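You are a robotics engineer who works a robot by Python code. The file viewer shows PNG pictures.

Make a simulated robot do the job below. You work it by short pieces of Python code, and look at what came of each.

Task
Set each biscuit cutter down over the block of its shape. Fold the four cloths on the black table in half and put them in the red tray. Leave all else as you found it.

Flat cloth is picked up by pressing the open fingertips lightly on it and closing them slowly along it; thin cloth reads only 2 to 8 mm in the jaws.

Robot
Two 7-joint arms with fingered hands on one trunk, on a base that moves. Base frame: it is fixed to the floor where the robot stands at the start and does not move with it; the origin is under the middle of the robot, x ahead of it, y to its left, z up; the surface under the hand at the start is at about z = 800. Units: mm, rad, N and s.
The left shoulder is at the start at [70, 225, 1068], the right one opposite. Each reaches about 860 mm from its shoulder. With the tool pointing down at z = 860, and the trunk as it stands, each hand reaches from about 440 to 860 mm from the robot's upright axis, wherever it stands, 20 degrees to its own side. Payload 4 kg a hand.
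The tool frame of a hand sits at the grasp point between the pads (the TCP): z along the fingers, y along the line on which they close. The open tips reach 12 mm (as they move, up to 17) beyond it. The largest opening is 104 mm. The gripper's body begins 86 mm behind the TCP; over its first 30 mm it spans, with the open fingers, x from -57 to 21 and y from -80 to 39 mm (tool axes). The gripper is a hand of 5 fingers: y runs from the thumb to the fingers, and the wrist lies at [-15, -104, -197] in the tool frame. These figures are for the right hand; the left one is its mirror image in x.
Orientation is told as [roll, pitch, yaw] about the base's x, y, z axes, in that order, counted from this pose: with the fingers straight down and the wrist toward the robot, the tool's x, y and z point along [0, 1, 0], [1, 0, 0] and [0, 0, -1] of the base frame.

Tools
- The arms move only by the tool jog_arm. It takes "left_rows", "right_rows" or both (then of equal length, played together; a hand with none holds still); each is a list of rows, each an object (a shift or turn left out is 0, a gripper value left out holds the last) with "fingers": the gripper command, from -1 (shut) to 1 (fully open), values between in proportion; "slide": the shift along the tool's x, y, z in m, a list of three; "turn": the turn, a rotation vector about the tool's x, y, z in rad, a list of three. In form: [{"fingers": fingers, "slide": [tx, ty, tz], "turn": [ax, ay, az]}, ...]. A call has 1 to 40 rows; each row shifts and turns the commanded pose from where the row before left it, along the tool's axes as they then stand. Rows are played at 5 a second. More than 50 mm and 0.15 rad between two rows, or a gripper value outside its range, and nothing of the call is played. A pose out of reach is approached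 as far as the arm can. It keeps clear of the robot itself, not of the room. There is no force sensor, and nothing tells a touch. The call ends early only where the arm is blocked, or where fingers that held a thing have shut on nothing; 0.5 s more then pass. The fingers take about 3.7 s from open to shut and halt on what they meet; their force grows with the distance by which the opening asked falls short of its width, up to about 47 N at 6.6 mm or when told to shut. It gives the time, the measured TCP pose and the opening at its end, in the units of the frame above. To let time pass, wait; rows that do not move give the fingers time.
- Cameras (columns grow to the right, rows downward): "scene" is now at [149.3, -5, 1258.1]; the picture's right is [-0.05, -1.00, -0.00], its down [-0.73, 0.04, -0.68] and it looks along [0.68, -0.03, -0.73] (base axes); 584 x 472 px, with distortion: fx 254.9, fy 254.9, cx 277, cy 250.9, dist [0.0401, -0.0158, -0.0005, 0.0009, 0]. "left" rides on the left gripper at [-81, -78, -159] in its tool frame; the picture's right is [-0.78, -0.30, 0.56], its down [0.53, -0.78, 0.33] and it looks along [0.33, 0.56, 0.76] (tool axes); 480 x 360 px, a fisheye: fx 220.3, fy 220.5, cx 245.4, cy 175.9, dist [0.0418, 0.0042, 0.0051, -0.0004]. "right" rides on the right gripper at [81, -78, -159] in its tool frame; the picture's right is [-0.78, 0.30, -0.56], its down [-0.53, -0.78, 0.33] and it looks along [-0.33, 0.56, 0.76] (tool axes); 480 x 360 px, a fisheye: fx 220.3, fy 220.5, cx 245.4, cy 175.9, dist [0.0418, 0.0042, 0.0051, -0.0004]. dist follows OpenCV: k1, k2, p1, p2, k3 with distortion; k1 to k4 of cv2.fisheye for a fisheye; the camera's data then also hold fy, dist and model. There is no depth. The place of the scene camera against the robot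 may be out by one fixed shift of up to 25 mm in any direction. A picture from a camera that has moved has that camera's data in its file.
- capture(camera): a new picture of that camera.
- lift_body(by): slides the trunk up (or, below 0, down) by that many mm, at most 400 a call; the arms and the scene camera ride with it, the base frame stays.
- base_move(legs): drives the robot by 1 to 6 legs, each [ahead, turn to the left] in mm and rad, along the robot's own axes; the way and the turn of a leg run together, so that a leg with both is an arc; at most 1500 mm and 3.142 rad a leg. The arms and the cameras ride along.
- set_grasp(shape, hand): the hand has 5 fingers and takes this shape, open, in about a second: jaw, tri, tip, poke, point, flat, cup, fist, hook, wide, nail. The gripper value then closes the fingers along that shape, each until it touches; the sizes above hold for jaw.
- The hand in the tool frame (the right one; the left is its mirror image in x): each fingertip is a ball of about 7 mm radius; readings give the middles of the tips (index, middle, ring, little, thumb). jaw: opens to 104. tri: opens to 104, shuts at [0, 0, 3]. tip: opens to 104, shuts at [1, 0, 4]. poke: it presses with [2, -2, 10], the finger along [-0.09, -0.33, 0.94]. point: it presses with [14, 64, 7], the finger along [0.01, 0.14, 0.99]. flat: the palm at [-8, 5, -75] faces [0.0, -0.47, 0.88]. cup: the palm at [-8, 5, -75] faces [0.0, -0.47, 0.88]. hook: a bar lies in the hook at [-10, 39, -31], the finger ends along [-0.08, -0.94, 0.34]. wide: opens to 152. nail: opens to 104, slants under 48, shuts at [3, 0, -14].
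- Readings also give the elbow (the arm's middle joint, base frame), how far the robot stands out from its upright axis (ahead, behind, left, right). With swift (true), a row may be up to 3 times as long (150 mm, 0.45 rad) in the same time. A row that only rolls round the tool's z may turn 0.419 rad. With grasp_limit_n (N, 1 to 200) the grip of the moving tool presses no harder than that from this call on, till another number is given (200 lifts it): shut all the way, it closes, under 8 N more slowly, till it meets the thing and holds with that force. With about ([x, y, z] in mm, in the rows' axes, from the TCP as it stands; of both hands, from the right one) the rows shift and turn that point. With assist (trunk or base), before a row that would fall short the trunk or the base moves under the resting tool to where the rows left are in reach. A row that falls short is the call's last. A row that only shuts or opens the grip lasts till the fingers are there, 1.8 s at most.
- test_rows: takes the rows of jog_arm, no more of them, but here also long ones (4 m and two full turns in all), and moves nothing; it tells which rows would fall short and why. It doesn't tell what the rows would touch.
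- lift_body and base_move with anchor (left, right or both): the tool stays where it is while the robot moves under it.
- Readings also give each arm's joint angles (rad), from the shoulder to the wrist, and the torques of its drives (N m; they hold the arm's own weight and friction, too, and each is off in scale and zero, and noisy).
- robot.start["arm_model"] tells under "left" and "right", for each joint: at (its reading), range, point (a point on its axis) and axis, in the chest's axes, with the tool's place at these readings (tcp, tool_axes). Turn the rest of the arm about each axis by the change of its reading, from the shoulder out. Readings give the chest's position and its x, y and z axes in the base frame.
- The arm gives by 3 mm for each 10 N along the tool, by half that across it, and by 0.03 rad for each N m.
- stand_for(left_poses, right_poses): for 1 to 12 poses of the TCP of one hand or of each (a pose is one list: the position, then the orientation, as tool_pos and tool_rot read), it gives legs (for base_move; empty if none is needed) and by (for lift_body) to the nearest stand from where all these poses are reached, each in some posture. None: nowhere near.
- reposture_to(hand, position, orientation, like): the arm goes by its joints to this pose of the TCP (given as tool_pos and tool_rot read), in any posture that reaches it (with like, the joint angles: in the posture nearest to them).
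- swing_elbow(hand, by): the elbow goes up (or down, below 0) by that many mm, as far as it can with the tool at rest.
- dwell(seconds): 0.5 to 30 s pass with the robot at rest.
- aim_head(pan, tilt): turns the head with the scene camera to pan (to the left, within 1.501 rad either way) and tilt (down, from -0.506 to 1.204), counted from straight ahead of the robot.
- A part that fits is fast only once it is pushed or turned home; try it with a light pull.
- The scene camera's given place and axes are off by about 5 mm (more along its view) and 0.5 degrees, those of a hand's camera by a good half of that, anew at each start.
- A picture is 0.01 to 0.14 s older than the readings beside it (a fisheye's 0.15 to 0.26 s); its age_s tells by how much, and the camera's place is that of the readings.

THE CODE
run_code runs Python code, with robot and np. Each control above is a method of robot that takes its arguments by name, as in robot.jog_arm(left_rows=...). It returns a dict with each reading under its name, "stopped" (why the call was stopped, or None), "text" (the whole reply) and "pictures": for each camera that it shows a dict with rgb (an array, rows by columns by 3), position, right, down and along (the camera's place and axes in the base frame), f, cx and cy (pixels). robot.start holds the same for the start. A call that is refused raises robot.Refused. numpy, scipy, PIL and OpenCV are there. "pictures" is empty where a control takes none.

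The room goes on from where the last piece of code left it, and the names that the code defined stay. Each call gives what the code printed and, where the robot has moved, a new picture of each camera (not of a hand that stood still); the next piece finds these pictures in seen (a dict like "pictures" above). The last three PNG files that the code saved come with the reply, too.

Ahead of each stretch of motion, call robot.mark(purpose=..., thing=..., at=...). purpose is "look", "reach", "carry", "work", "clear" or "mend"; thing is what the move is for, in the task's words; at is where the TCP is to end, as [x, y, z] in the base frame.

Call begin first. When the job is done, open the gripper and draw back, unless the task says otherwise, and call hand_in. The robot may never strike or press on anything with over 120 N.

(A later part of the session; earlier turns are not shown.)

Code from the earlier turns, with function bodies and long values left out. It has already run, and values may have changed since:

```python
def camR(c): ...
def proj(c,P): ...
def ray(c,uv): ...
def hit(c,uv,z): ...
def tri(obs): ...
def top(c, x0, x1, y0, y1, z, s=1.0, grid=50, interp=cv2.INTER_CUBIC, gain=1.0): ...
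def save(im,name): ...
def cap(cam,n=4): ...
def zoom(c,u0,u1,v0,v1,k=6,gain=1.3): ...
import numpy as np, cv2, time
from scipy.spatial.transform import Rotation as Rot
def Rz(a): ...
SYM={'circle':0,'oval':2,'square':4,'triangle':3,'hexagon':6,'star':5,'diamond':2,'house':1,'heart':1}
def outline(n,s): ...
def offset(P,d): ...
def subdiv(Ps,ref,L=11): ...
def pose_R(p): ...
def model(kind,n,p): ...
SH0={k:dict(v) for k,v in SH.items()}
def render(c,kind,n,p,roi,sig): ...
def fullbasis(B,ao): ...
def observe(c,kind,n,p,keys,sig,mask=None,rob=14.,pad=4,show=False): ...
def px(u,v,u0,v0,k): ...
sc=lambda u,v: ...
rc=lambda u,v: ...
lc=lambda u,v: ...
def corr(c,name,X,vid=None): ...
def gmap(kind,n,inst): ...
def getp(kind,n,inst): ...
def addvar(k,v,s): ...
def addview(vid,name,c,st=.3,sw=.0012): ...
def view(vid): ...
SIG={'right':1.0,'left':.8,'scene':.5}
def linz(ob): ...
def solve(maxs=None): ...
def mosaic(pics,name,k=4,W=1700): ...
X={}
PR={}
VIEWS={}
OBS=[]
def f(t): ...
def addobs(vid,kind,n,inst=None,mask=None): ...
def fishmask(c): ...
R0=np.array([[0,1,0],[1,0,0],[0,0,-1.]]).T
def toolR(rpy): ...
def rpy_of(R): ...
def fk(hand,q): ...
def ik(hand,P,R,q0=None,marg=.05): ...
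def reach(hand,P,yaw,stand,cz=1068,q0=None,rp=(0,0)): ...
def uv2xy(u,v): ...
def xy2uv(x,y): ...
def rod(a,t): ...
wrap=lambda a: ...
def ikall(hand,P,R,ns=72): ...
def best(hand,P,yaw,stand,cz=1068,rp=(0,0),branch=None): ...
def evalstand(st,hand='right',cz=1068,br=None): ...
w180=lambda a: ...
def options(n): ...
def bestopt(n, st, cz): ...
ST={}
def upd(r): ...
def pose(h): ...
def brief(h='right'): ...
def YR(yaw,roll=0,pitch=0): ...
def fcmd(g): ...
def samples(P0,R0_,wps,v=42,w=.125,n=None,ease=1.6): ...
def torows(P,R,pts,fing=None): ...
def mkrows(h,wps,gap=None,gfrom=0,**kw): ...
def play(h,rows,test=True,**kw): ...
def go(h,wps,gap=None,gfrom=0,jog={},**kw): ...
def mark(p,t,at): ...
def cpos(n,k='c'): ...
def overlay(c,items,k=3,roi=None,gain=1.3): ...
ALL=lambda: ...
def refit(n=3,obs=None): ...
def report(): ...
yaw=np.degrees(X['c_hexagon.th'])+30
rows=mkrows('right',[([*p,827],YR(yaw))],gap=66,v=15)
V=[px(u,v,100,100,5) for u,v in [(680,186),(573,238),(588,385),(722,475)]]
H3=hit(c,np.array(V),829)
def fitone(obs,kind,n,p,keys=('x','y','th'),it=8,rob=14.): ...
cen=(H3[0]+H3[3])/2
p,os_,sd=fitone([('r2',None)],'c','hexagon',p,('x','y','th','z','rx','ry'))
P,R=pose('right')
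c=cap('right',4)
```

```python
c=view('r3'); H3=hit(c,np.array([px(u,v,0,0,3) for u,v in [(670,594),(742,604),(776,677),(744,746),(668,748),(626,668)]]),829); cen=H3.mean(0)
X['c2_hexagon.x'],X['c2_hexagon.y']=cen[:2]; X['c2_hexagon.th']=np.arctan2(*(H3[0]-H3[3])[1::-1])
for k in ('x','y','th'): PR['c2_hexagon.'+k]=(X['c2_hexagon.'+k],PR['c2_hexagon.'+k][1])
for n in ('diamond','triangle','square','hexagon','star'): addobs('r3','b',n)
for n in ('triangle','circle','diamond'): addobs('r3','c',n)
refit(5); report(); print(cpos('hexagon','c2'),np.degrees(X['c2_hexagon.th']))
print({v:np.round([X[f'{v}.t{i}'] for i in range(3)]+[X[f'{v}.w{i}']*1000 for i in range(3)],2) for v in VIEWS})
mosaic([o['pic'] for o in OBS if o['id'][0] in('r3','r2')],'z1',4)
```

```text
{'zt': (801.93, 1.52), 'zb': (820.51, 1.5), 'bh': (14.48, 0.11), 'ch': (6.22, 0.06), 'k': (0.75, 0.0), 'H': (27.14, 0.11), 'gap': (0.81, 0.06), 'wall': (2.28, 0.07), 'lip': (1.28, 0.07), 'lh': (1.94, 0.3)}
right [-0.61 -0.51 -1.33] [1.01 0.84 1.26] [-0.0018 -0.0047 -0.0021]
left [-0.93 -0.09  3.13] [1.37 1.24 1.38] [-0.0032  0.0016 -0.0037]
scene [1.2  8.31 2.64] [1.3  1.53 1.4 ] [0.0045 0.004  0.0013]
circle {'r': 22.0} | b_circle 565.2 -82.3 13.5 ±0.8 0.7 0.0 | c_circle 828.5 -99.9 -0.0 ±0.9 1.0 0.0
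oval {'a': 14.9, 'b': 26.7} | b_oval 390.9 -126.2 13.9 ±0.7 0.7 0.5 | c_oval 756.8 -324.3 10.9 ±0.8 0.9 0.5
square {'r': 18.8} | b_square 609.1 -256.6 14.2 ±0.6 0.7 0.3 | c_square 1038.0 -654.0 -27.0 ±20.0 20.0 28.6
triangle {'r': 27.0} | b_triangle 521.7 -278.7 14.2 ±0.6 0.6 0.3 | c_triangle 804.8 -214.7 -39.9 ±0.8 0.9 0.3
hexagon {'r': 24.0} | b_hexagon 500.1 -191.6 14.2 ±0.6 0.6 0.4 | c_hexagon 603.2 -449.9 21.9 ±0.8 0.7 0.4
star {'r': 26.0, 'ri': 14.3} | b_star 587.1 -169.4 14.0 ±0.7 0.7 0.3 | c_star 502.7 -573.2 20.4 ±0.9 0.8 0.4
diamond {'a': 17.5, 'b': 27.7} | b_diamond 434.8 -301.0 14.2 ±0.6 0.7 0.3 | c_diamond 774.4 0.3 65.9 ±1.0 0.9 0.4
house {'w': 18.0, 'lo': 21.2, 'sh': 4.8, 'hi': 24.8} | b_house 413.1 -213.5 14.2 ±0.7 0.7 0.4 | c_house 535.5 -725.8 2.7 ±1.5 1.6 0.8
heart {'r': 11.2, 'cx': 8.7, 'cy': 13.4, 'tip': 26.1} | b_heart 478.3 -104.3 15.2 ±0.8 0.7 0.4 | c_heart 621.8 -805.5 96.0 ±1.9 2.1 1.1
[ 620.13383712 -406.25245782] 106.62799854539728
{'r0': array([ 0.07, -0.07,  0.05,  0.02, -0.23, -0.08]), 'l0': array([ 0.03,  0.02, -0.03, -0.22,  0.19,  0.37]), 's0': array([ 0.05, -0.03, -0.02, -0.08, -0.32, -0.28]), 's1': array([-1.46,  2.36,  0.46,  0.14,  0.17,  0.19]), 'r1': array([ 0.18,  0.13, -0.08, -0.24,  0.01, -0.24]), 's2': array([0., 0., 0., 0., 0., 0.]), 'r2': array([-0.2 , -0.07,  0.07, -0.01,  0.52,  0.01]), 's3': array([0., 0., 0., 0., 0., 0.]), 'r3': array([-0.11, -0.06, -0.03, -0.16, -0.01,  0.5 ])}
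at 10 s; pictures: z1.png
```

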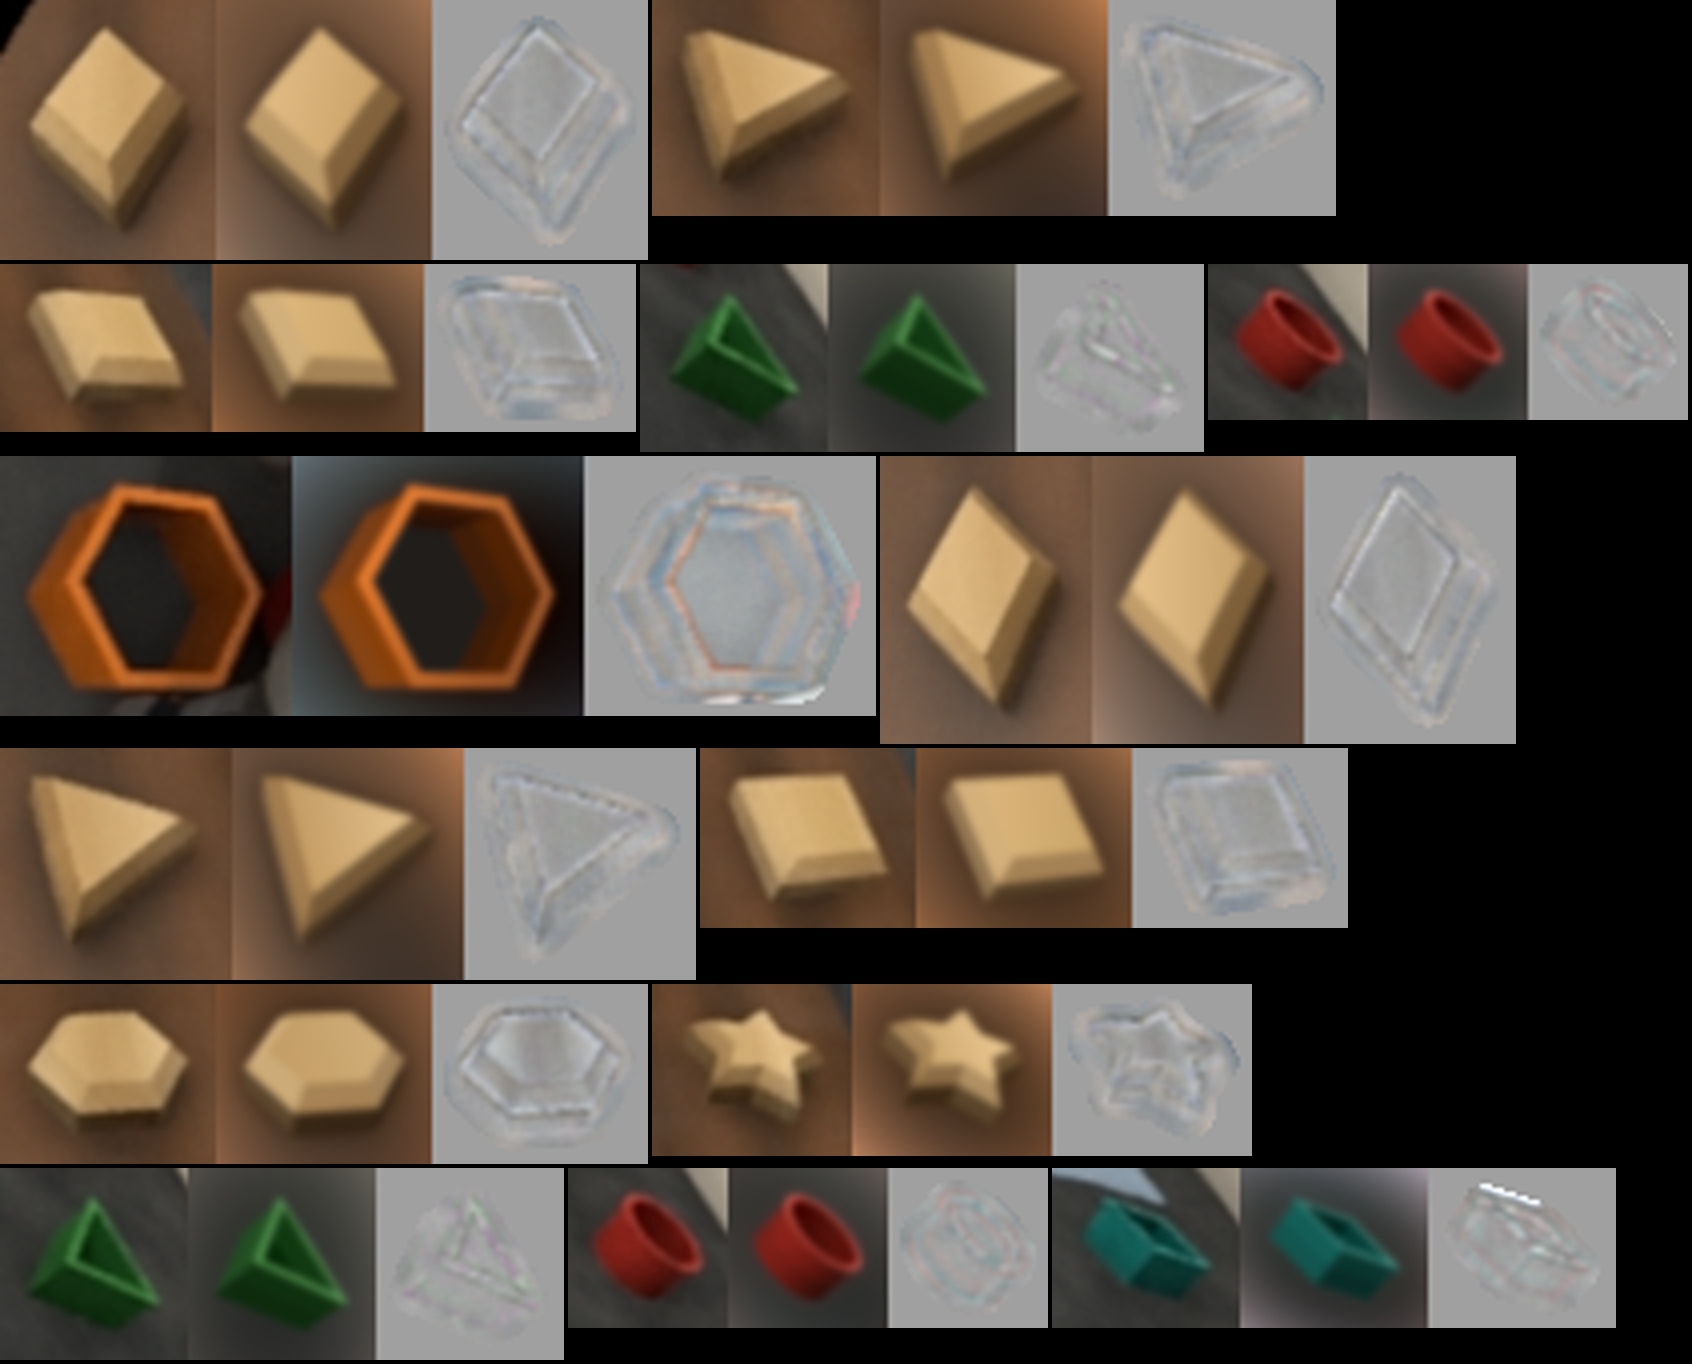

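```python
p=cpos('hexagon','c2'); yaw=np.degrees(X['c2_hexagon.th'])-30
mark('reach','hexagon biscuit cutter',[*p,821])
go('right',[([*p,844],YR(yaw)),([*p,821],YR(yaw))],v=14)
c=cap('right',4); addview('r4','right',c)
save(overlay(view('r4'),[('c','hexagon',getp('c','hexagon','c2_hexagon'))],7,(160,340,130,300)),'z1')
```

```text
right [620.0, -405.6, 820.7] [-0.23 -0.11 76.89] gap 69.3 q [1.45, 0.834, -1.491, 0.723, 2.171, -1.443, -1.52] elb [305.0, -456.0, 1040.0]
  t 11.6 base [-1.3, -1.4, 0.001] chest [0.3, -0.1, 1066.7] stopped: None
at 12 s; pictures: scene, right, z1.png
```

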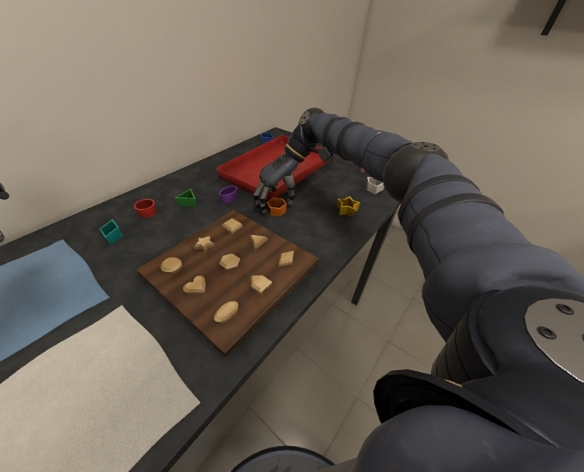

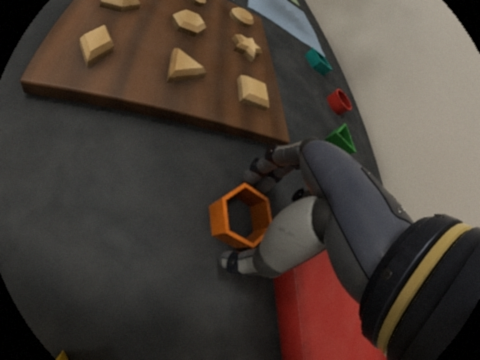

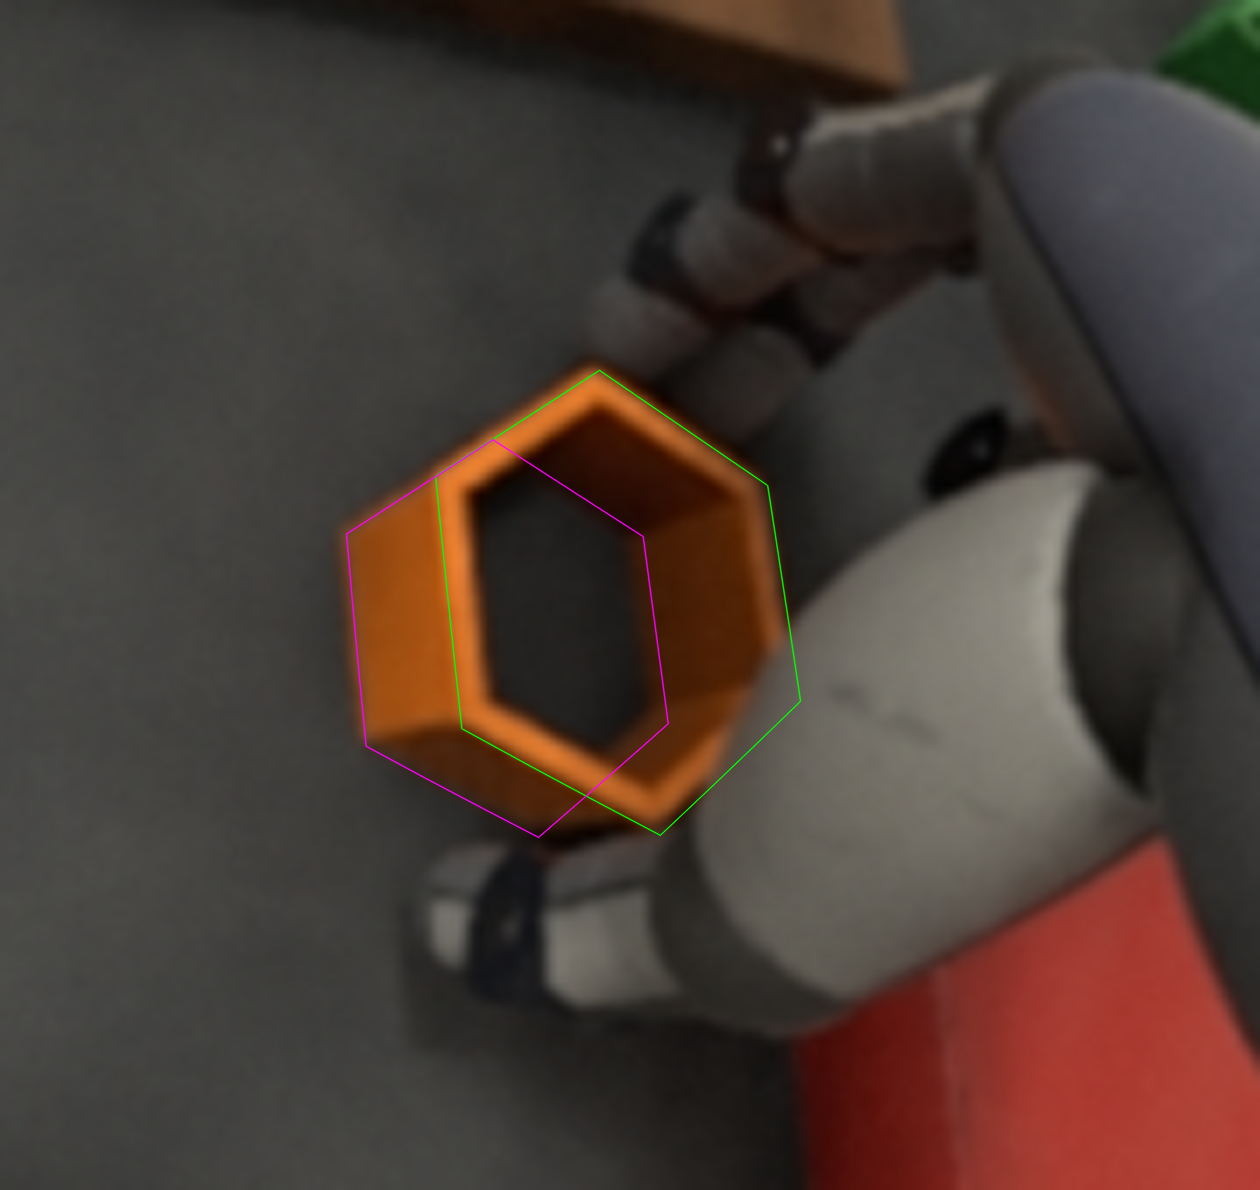

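```python
for n in ('diamond','triangle','square','hexagon','star'): addobs('r4','b',n)
def handmask(c,extra=0):
    # capsules round the finger links, from the fingertip readings
    P,R=pose('right'); T=np.array(ST['right_fingertips']); m=np.ones((360,480),np.uint8)
    def capsule(pts,rad):
        pts=np.array(pts,float)
        for a,b,ra,rb in zip(pts[:-1],pts[1:],rad[:-1],rad[1:]):
            for t in np.linspace(0,1,12):
                Q=R@(a+(b-a)*t)+P; uv=proj(c,Q); rr=(ra+(rb-ra)*t)/np.linalg.norm(Q-c['position'])*c['f']*1.05+extra
                cv2.circle(m,(int(uv[0]),int(uv[1])),int(np.ceil(rr)),0,-1)
    th=T[4]; capsule([th,th+[0,-7,-20],[0,th[1]*.5-26,-48],[0,-38,-70],[0,-35,-100]],[9,10,11,16,17])
    return m.astype(float)
addobs('r4','c','hexagon','c2_hexagon',mask=handmask(view('r4')))
refit(3); print(cpos('hexagon','c2'),np.degrees(X['c2_hexagon.th']),X['zt'],X['zb'],[X[f'right.t{i}'] for i in range(3)])
r=upd(robot.jog_arm(right_rows=[{'fingers':-1}],grasp_limit_n=8)); brief(); print(ST['right_fingertips'])
c=cap('right',4); addview('r5','right',c); m=handmask(view('r5'))
p0=getp('c','hexagon','c2_hexagon')
p,os_,sd=fitone([('r5',m)],'c','hexagon',p0,('x','y','th','z','rx','ry')); print({k:round(p[k],3) for k in ('x','y','th','z','rx','ry')},sd)
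c=view('r5'); c['rgb']=c['rgb']*(.6+.4*m[...,None])
save(overlay(c,[('c','hexagon',p)],7,(160,340,130,300)),'z1'); mosaic([o['pic'] for o in os_],'z2',5)
```

```text
[ 618.96909556 -405.68993615] 106.77384632438616 802.1837819355596 820.5921483047333 [np.float64(-1.3840685403028583), np.float64(-0.8520408868055346), np.float64(-2.0455805501432316)]
right [620.1, -405.8, 820.4] [-0.17 -0.11 76.78] gap 40.7 q [1.45, 0.834, -1.491, 0.723, 2.171, -1.443, -1.52] elb [305.0, -456.0, 1040.0]
  t 13.7 base [-1.3, -1.4, 0.001] chest [0.2, -0.1, 1066.7] stopped: None
[[7.6, 25.3, 4.3], [-9.1, 22.9, 3.7], [-25.4, -6.8, -60.8], [-35.8, -8.0, -67.4], [0.8, -34.1, 2.8]]
{'x': np.float64(618.315), 'y': np.float64(-408.727), 'th': np.float64(1.819), 'z': np.float64(801.858), 'rx': np.float64(0.005), 'ry': np.float64(-0.004)} [0.16920119 0.13229361 0.00284917 0.21335297 0.00351985 0.00329596]
at 14 s; pictures: scene, right, z1.png, z2.png
```

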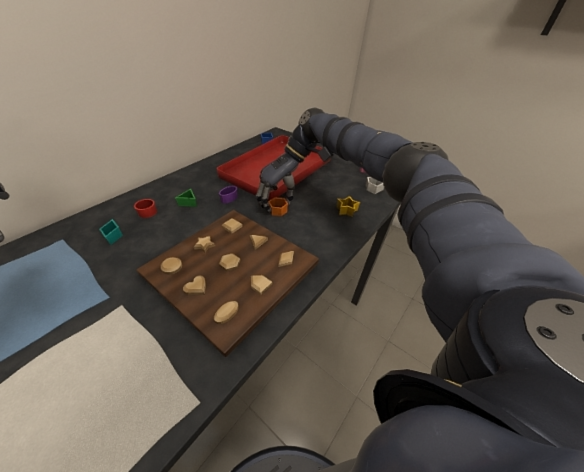

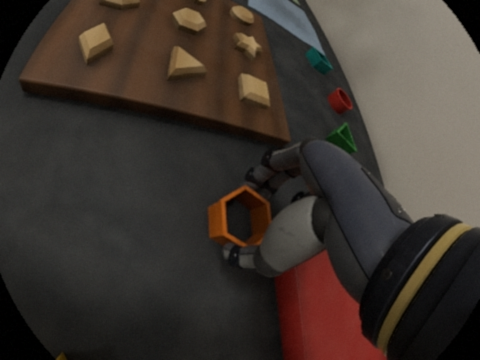

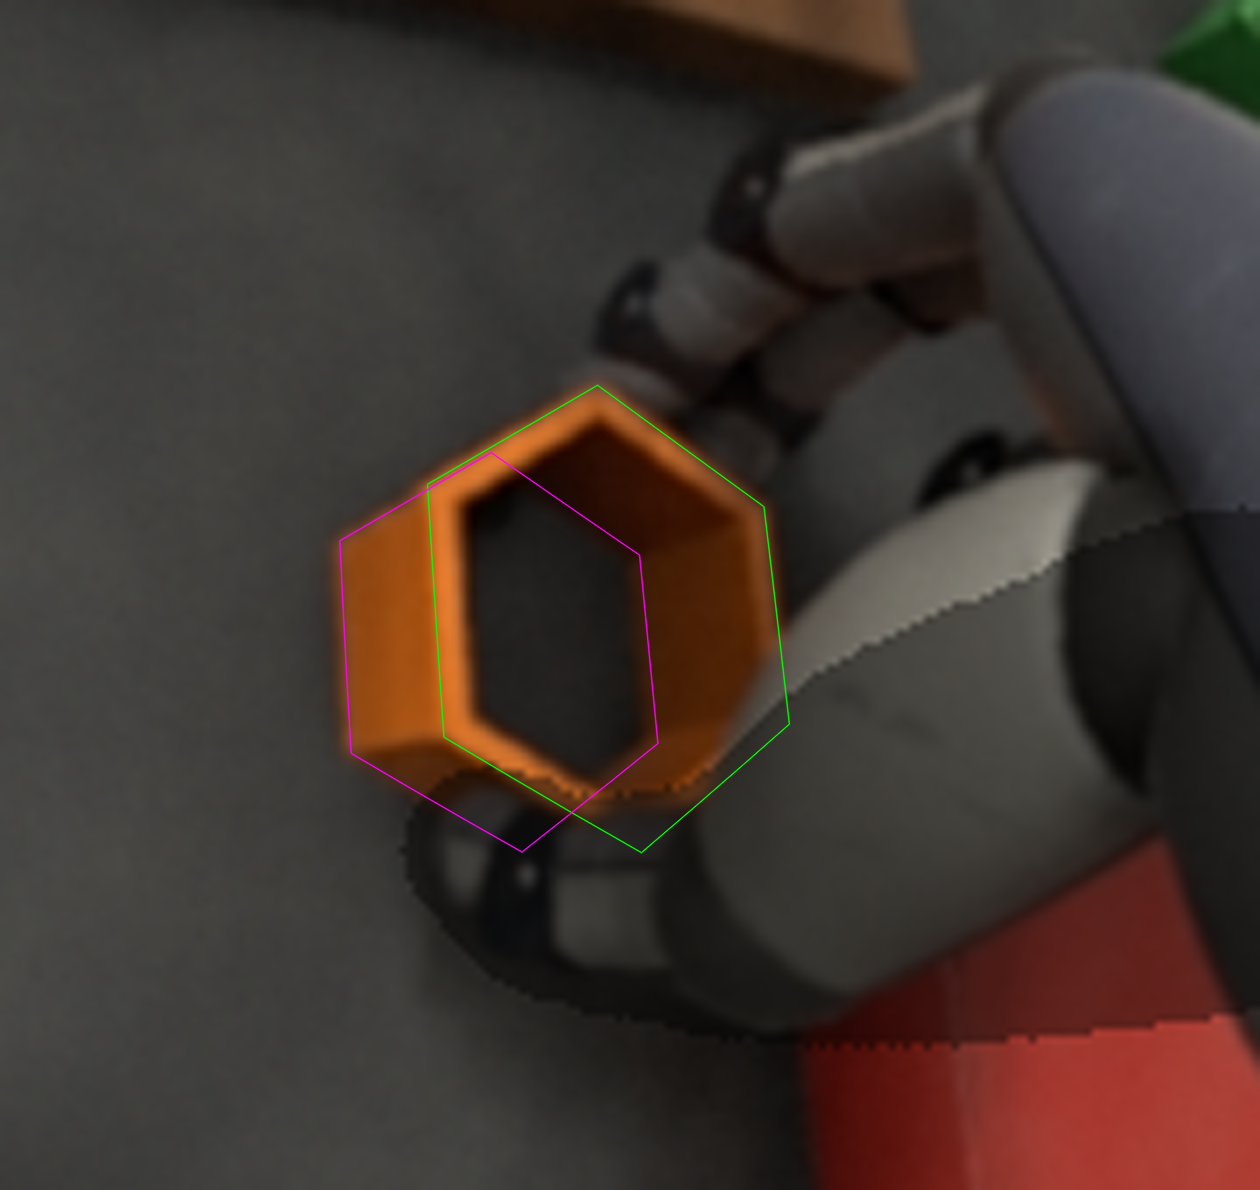

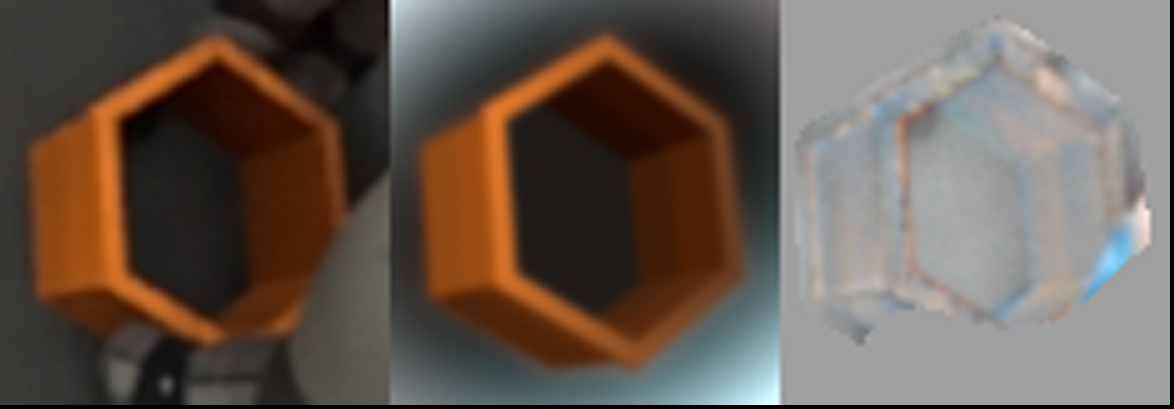

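```python
for vid in ('r5',):
    c=VIEWS[vid][1]; P,R=pose('right'); print(R.T@(c['position']-P), np.round(camR(c)@R,4))
c=robot.start['pictures']['right']; P,R=np.array(robot.start['right_tool_pos']),toolR(robot.start['right_tool_rot']); print(R.T@(c['position']-P), np.round(camR(c)@R,4))
src4=r'''
def handmask(c,extra=0,h='right'):
    P,R=pose(h); T=np.array(ST[h+'_fingertips']); m=np.ones((360,480),np.uint8)
    def capsule(pts,rad):
        pts=np.array(pts,float)
        for a,b,ra,rb in zip(pts[:-1],pts[1:],rad[:-1],rad[1:]):
            for t in np.linspace(0,1,12):
                Q=R@(a+(b-a)*t)+P; uv=proj(c,Q); rr=(ra+(rb-ra)*t)/np.linalg.norm(Q-c['position'])*c['f']*1.05+extra
                cv2.circle(m,(int(uv[0]),int(uv[1])),int(np.ceil(rr)),0,-1)
    th=T[4]; capsule([th,th+[0,-7,-20],[0,th[1]*.5-26,-48],[0,-31,-68],[0,-24,-100]],[8.5,9,11,17,17])
    return m.astype(float)
def setheld(n,p):
    global HELD
    P,R=pose('right'); HELD=dict(n=n,R=R.T@pose_R(p),t=R.T@(np.array([p['x'],p['y'],p['z']])-P),p=dict(p))
    print('in hand t',np.round(HELD['t'],2),'rot',np.round(np.degrees(Rot.from_matrix(R0@HELD['R']).as_euler('xyz')),2))
def heldp(P=None,R=None):
    if P is None: P,R=pose('right')
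    p=dict(HELD['p']); t=R@HELD['t']+P; M=R@HELD['R']; z=M[:,2]; ax=np.cross([0,0,1],z); ax=ax/(np.linalg.norm(ax)+1e-12)*np.arccos(min(1,z[2]))
    M2=Rot.from_rotvec(ax).as_matrix().T@M
    p.update(x=t[0],y=t[1],z=t[2],rx=ax[0],ry=ax[1],th=np.arctan2(M2[1,0],M2[0,0])); return p
def placepose(yaw_near,dz,level=True):
    n=HELD['n']; k=SYM[n] or 360; best_=None
    for j in range(k):
        Rc=Rz(BTH+2*np.pi/k*j); R=Rc@HELD['R'].T; e=abs(w180(np.degrees(rpy_of(R)[2])-yaw_near))
        if best_ is None or e<best_[0]: best_=(e,R)
    R=best_[1]; P=np.array([*cpos(n,'b'),X['zb']+dz])-R@HELD['t']; return P,R
NV=[10]
def look(cam='right',n=4):
    NV[0]+=1; vid=cam[0]+str(NV[0]); addview(vid,cam,cap(cam,n),**({'st':3} if cam=='scene' else {})); return vid
K6=('x','y','th','z','rx','ry')
def pp(p): return ' '.join(f"{k}={np.degrees(p.get(k,0)) if k in('th','rx','ry') else p[k]:.2f}" for k in K6)
'''
exec(src4); BTH=np.radians(14.1)
setheld('hexagon',p)
P,R=pose('right'); Pp,Rp=placepose(45,26); print(Pp,np.degrees(rpy_of(Rp)))
mark('carry','hexagon biscuit cutter',Pp-[0,0,26])
go('right',[(P+[0,0,30],R),(P+(Pp-P)*[.15,.15,0]+[0,0,58],YR(73)),(Pp+(P-Pp)*[.12,.12,0]+[0,0,12],Rp),(Pp,Rp)],v=36)
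v=look(); m=handmask(view(v)); p0=heldp(); print(pp(p0))
p,os_,sd=fitone([(v,m)],'c','hexagon',p0,K6); print(pp(p),sd)
save(overlay(view(v),[('c','hexagon',p0)]+[a for a in ALL() if a[0]=='b'],4,(40,400,20,340)),'z1'); mosaic([o['pic'] for o in os_],'z2',5)
```

```text
[  80.46148587  -77.9738982  -158.59836219] [[-0.7755  0.297  -0.5571]
 [-0.5355 -0.7769  0.3311]
 [-0.3345  0.5551  0.7615]]
[  81.21714935  -77.68284421 -158.49356569] [[-0.7755  0.2958 -0.5578]
 [-0.5348 -0.7774  0.3312]
 [-0.3356  0.5551  0.761 ]]
in hand t [ 1.12 -3.29 18.53] rot [-0.09 -0.19 27.42]
[ 502.85172607 -189.32888368  865.11194528] [-9.55578924e-03  2.11354716e-01  4.66762364e+01]
right [502.9, -189.1, 865.5] [ 0.29  0.17 46.93] gap 40.7 q [1.679, 1.093, -1.71, 2.012, 1.527, -0.871, 0.127] elb [239.0, -509.0, 1081.0]
  t 16.2 base [-1.3, -1.4, 0.001] chest [0.3, -0.2, 1065.7] stopped: None
x=499.72 y=-190.72 th=74.35 z=846.98 rx=0.23 ry=0.19
x=499.07 y=-189.82 th=74.29 z=846.95 rx=1.89 ry=1.23 [0.49917819 0.22102199 0.00529968 0.62369717 0.00704264 0.00611433]
at 16 s; pictures: scene, right, z1.png, z2.png
```

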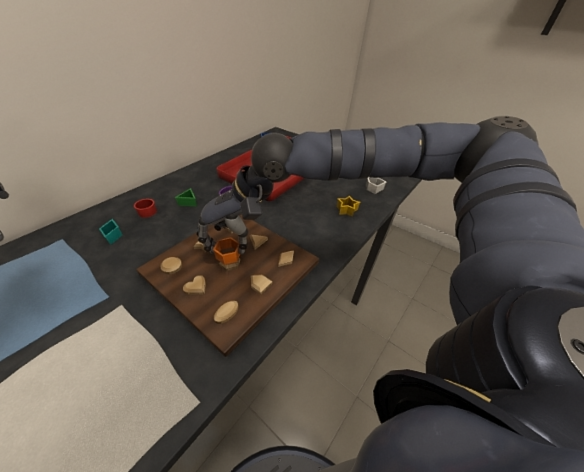

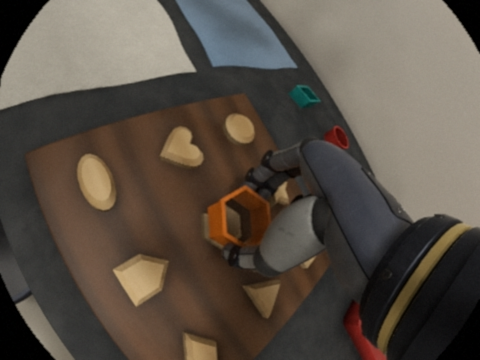

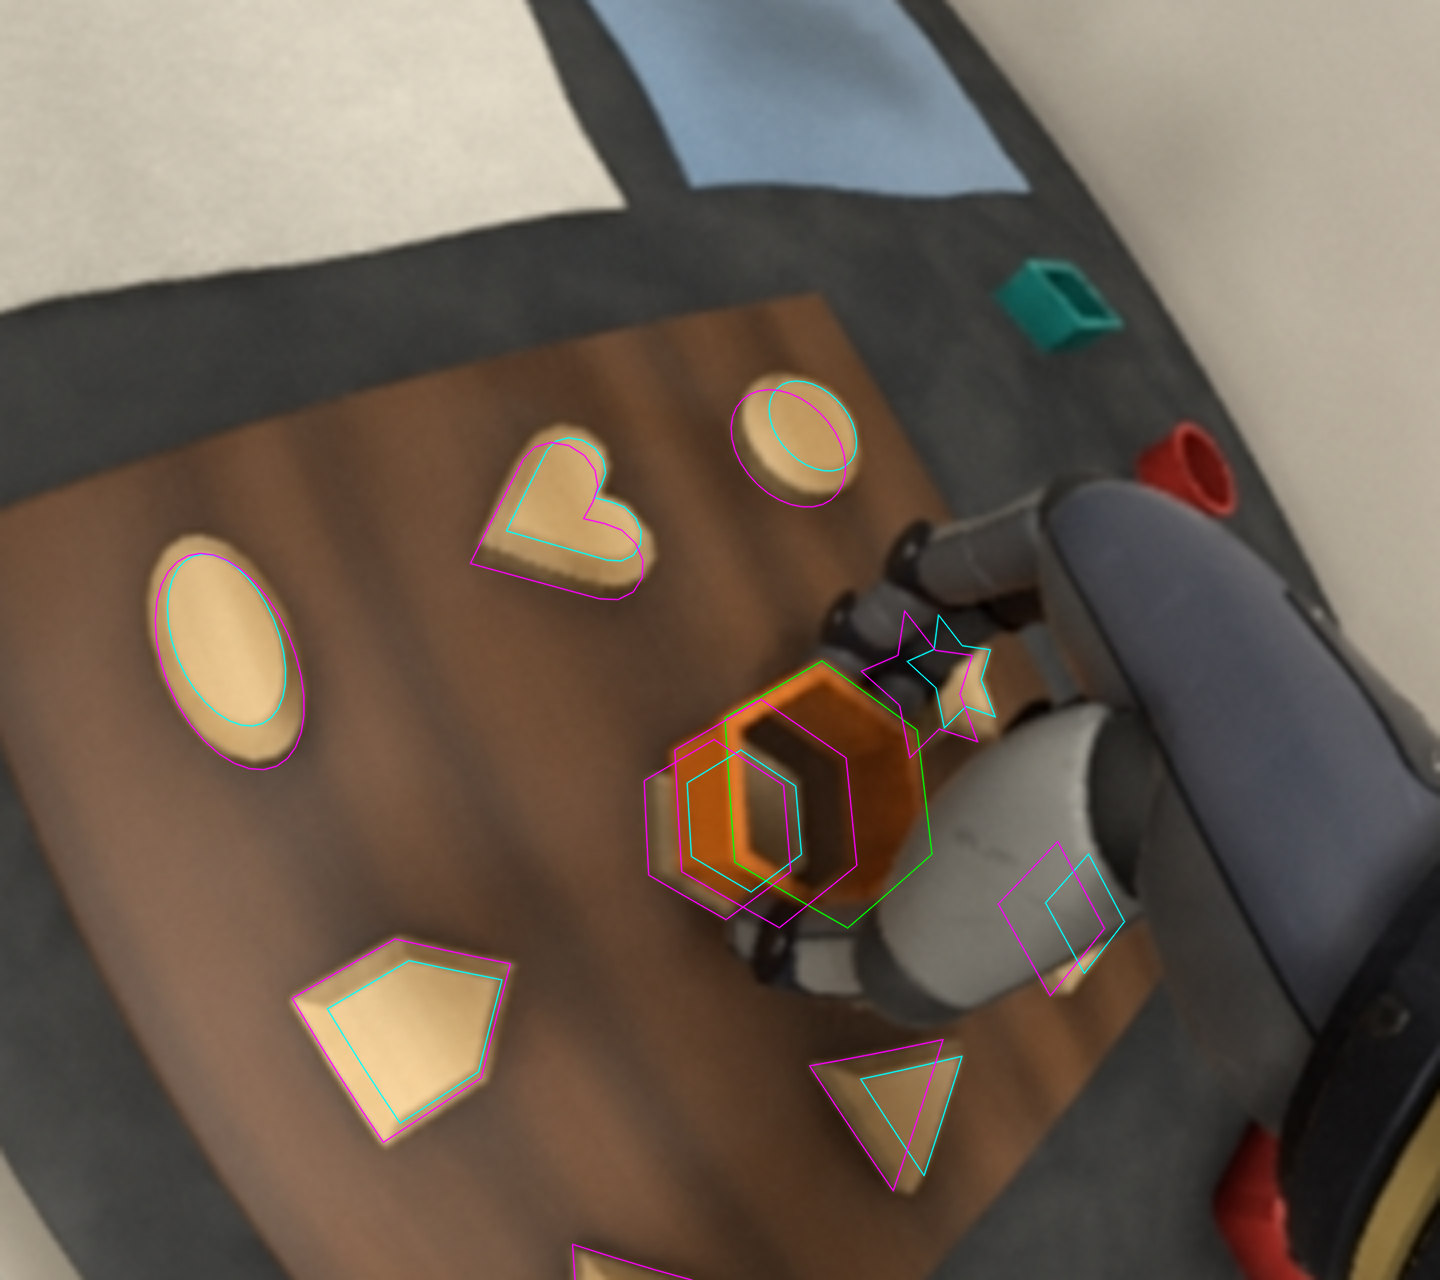

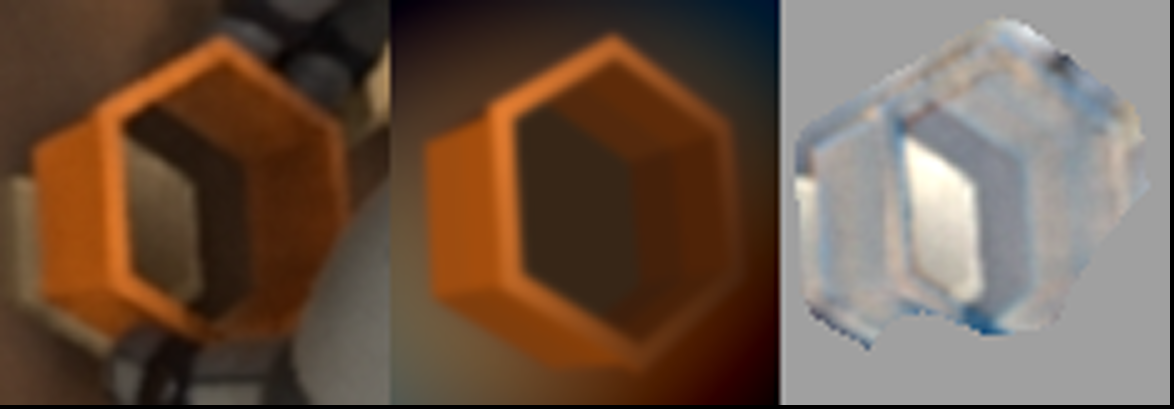

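```python
_outline=outline
def outline(n,s):
    if n!='heart': return _outline(n,s)
    r,cx,cy,t,xn=s['r'],s['cx'],s['cy'],s['tip'],s['xn']; pol=lambda r,a:np.stack([r*np.cos(a),r*np.sin(a)],-1)
    d=np.array([xn-cx,-cy]); a0=np.arctan2(d[1],d[0])+np.arccos(min(r/np.hypot(*d),.97))
    d=np.array([-t-cx,-cy]); a1=(np.arctan2(d[1],d[0])%(2*np.pi))-np.arccos(r/np.hypot(*d))
    L=pol(r,np.linspace(a0,a1,8))+[cx,cy]
    return np.vstack([[[xn,0]],L,[[-t,0]],(L*[1,-1])[::-1]])
SH0['heart']=dict(r=11.2,cx=8.7,cy=13.4,tip=26,xn=10.); addvar('heart.xn',10,4)
for n in ('oval','heart','circle','house','triangle'): addobs(v,'b',n)
for n in ('diamond',): addobs(v,'c',n)
refit(5); report()
print({w:np.round([X[f'{w}.t{i}'] for i in range(3)]+[X[f'{w}.w{i}']*1000 for i in range(3)],2) for w in ('r3','r4',v)})
mosaic([o['pic'] for o in OBS if o['id'][0]==v],'z2',4)
def trueerr(v,p):
    return np.array([p['x'],p['y']])-cpos(HELD['n'],'b')
p,os_,sd=fitone([('r5',handmask(view('r5')) if False else m)],'c','hexagon',HELD['p'],K6); print('r5 again',pp(p))
p0=heldp(); p,os_,sd=fitone([(v,m)],'c','hexagon',p0,('x','y','th')); print(pp(p0)); print(pp(p),trueerr(v,p))
```

```text
{'zt': (801.68, 1.51), 'zb': (820.29, 1.49), 'bh': (14.37, 0.09), 'ch': (6.14, 0.05), 'k': (0.74, 0.0), 'H': (27.17, 0.1), 'gap': (0.77, 0.05), 'wall': (2.32, 0.07), 'lip': (1.27, 0.06), 'lh': (2.15, 0.29)}
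right [-1.35 -0.78 -1.84] [0.92 0.74 1.2 ] [-0.0016 -0.0043 -0.0007]
left [-2.02  0.67  3.14] [1.32 1.17 1.35] [-0.0026  0.0016 -0.0028]
scene [-0.29  8.62  1.59] [1.02 1.42 1.35] [0.0044 0.0045 0.0019]
circle {'r': 22.0} | b_circle 565.0 -81.1 13.5 ±0.6 0.5 0.0 | c_circle 828.7 -99.1 -0.0 ±0.7 0.7 0.0
oval {'a': 15.0, 'b': 26.8} | b_oval 390.3 -125.0 14.0 ±0.5 0.6 0.4 | c_oval 756.6 -323.5 10.9 ±0.7 0.7 0.5
square {'r': 18.8} | b_square 608.6 -255.8 14.3 ±0.5 0.5 0.3 | c_square 1038.0 -654.0 -27.0 ±20.0 20.0 28.6
triangle {'r': 27.0} | b_triangle 521.2 -278.0 14.1 ±0.5 0.5 0.3 | c_triangle 804.7 -214.0 -39.9 ±0.7 0.6 0.3
hexagon {'r': 23.9} | b_hexagon 499.8 -190.6 14.1 ±0.5 0.5 0.3 | c_hexagon 602.7 -449.4 22.0 ±0.6 0.6 0.4
star {'r': 26.1, 'ri': 14.3} | b_star 586.8 -168.4 13.9 ±0.5 0.5 0.3 | c_star 501.9 -572.8 20.4 ±0.7 0.6 0.4
diamond {'a': 17.4, 'b': 27.7} | b_diamond 434.3 -300.1 14.2 ±0.5 0.5 0.3 | c_diamond 774.6 1.4 65.8 ±0.8 0.7 0.3
house {'w': 18.0, 'lo': 21.3, 'sh': 5.2, 'hi': 24.4} | b_house 412.5 -212.4 14.1 ±0.5 0.5 0.3 | c_house 534.5 -725.5 3.1 ±1.2 1.5 0.8
heart {'r': 11.4, 'cx': 8.8, 'cy': 13.2, 'tip': 25.6, 'xn': 10.4} | b_heart 477.8 -103.1 15.0 ±0.6 0.6 0.4 | c_heart 620.9 -805.8 96.2 ±1.5 1.9 1.1
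{'r3': array([-0.03,  0.24, -0.4 ,  0.08,  0.1 ,  0.07]), 'r4': array([-0.22, -0.4 ,  0.9 ,  1.77,  0.52,  0.25]), 'r11': array([ 0.04, -0.11, -0.22, -0.42,  0.13, -0.39])}
r5 again x=617.40 y=-409.62 th=103.96 z=803.30 rx=-0.47 ry=-0.02
x=499.72 y=-190.72 th=74.35 z=846.98 rx=0.23 ry=0.19
x=499.52 y=-190.79 th=74.08 z=846.98 rx=0.23 ry=0.19 [-0.23206107 -0.22505161]
at 16 s; pictures: z2.png
```

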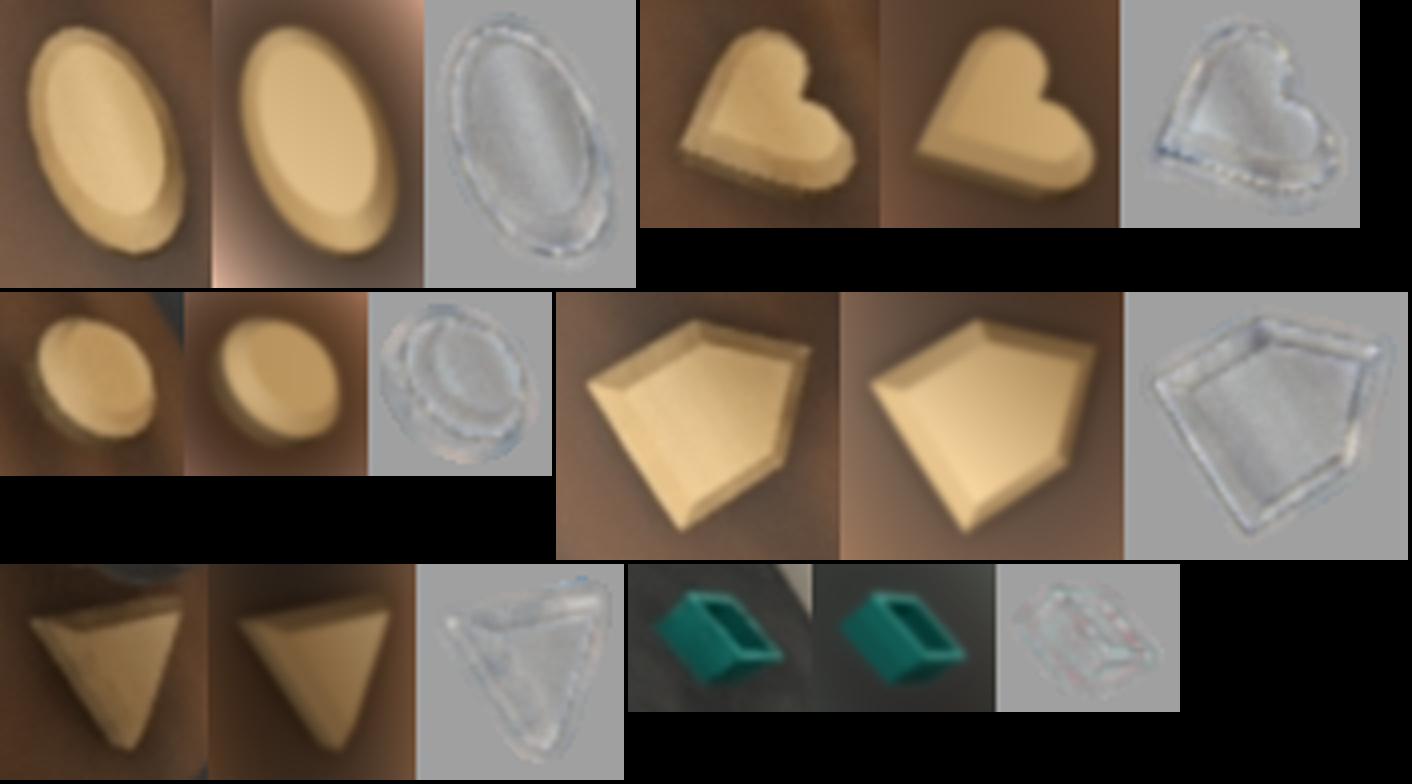

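```python
def lower(p,dz=0.3,v=7):
    n=HELD['n']; P,R=pose('right'); e=np.array([*cpos(n,'b'),X['zb']+dz])-[p['x'],p['y'],p['z']]
    k=SYM[n]; dth=0 if k==0 else wrap((BTH-p['th'])*k)/k
    Rn=Rz(dth)@Rot.from_rotvec([-p.get('rx',0),-p.get('ry',0),0]).as_matrix()@R
    cc=np.array([p['x'],p['y'],p['z']]); Pn=cc+e-Rn@R.T@(cc-P)
    print('shift',np.round(e,2),'turn',round(np.degrees(dth),2))
    mid=Pn.copy(); mid[2]=P[2]-(p['z']-X['zb']-17)
    return go('right',[(mid,Rn),(Pn,Rn)],v=v)
lower(p)
v=look(); m=handmask(view(v)); p0=heldp(); print(pp(p0))
p,os_,sd=fitone([(v,m)],'c','hexagon',p0,K6); print(pp(p),sd)
save(overlay(view(v),[('c','hexagon',p0),('b','hexagon',getp('b','hexagon','b_hexagon'))],7,(160,340,130,300)),'z1')
```

```text
shift [  0.23   0.23 -26.39] turn 0.02
right [503.2, -189.2, 839.5] [-0.11  0.11 46.93] gap 40.5 q [1.625, 1.089, -1.73, 2.012, 1.459, -0.82, 0.141] elb [240.0, -508.0, 1072.0]
  t 17.7 base [-1.3, -1.4, 0.001] chest [0.2, -0.1, 1065.7] stopped: None
x=500.13 y=-190.89 th=74.35 z=820.97 rx=-0.00 ry=-0.14
x=502.23 y=-188.74 th=75.92 z=817.31 rx=3.80 ry=-0.84 [0.51866845 0.17508619 0.00672029 0.66356136 0.00680921 0.00499416]
at 18 s; pictures: scene, right, z1.png
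```

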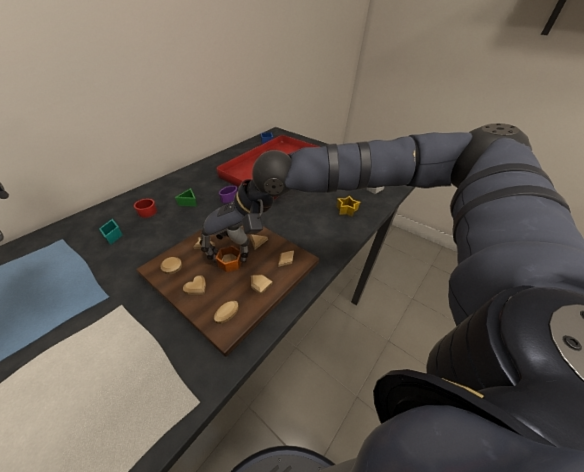

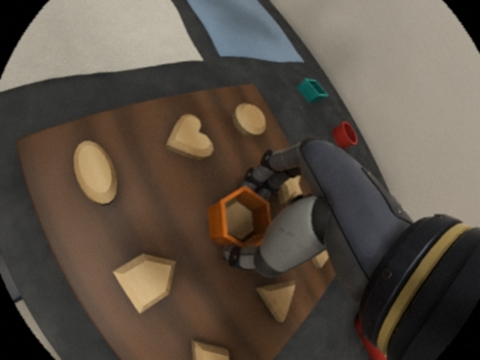

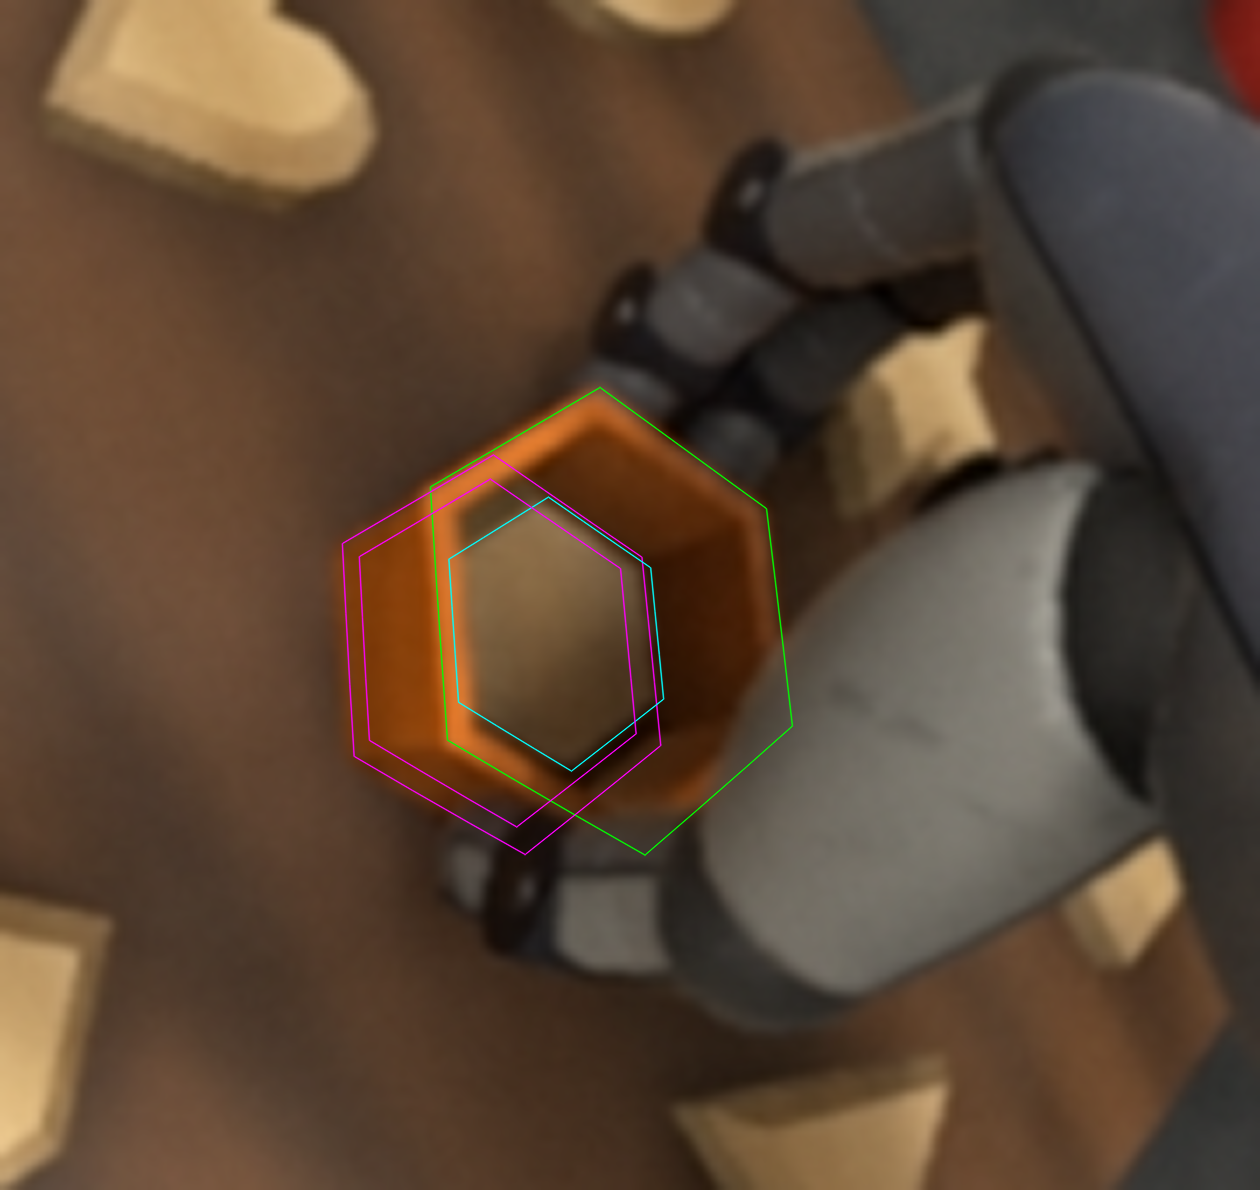

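```python
def release(n,gap):
    P,R=pose('right'); mark('clear',n+' biscuit cutter',P+[0,0,35])
    r=upd(robot.jog_arm(right_rows=[{'fingers':fcmd(gap)}])); print('gap',ST['right_finger_gap'],ST['right_fingertips'],ST['stopped'])
    for k,val in (('x',X[f'b_{n}.x']),('y',X[f'b_{n}.y']),('th',BTH)): addvar(f's_{n}.{k}',val,3 if k!='th' else .1)
    DONE.append(n)
DONE=[]
ALL=lambda:[(k,n,getp(k,n,f'{k}_{n}')) for n in SH0 for k in 'bc' if n not in DONE]+[('c',n,getp('c',n,'s_'+n)) for n in DONE]
def grasp_pose(n,gd,off=(0,0),z=821,inst=None):
    inst=inst or 'c_'+n; yaw=w180(np.degrees(X[inst+'.th'])+gd); R=YR(yaw)
    return np.array([X[inst+'.x'],X[inst+'.y'],z])+R@[off[0],off[1],0],R
release('hexagon',66)
P,R=pose('right'); G,RG=grasp_pose('star',0,(0,5))
mark('reach','star biscuit cutter',G)
rows=mkrows('right',[(P+[0,0,26],R),(P+(G-P)*[.12,.12,0]+[0,0,48],YR(44)),(G+(P-G)*[.1,.1,0]+[0,0,56],RG),(G+[0,0,36],RG)],v=42)
print(robot.test_rows(right_rows=rows)['text'])
play('right',rows)
v=look(); addobs(v,'c','star',mask=handmask(view(v)))
save(overlay(view(v),ALL(),3),'z1')
```

```text
gap 66.2 [[9.2, 39.6, 3.3], [-8.4, 40.9, 3.3], [-25.8, -5.9, -58.3], [-35.5, -9.4, -63.0], [0.3, -41.0, 4.0]] None
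every row is in reach
right fingertips at the last pose, as now bent (base frame): [[540.0, -549.0, 854.0], [547.0, -565.0, 854.0], [508.0, -597.0, 916.0], [509.0, -608.0, 921.0], [467.0, -586.0, 855.0]]
right [505.3, -571.3, 857.7] [-0.11  0.   20.23] gap 66.4 q [1.557, 1.513, -1.597, 1.356, 1.937, -0.979, -0.627] elb [109.0, -553.0, 1067.0]
  t 22.1 base [-1.3, -1.4, 0.001] chest [0.2, 0.0, 1068.0] stopped: None
at 22 s; pictures: scene, right, z1.png
```

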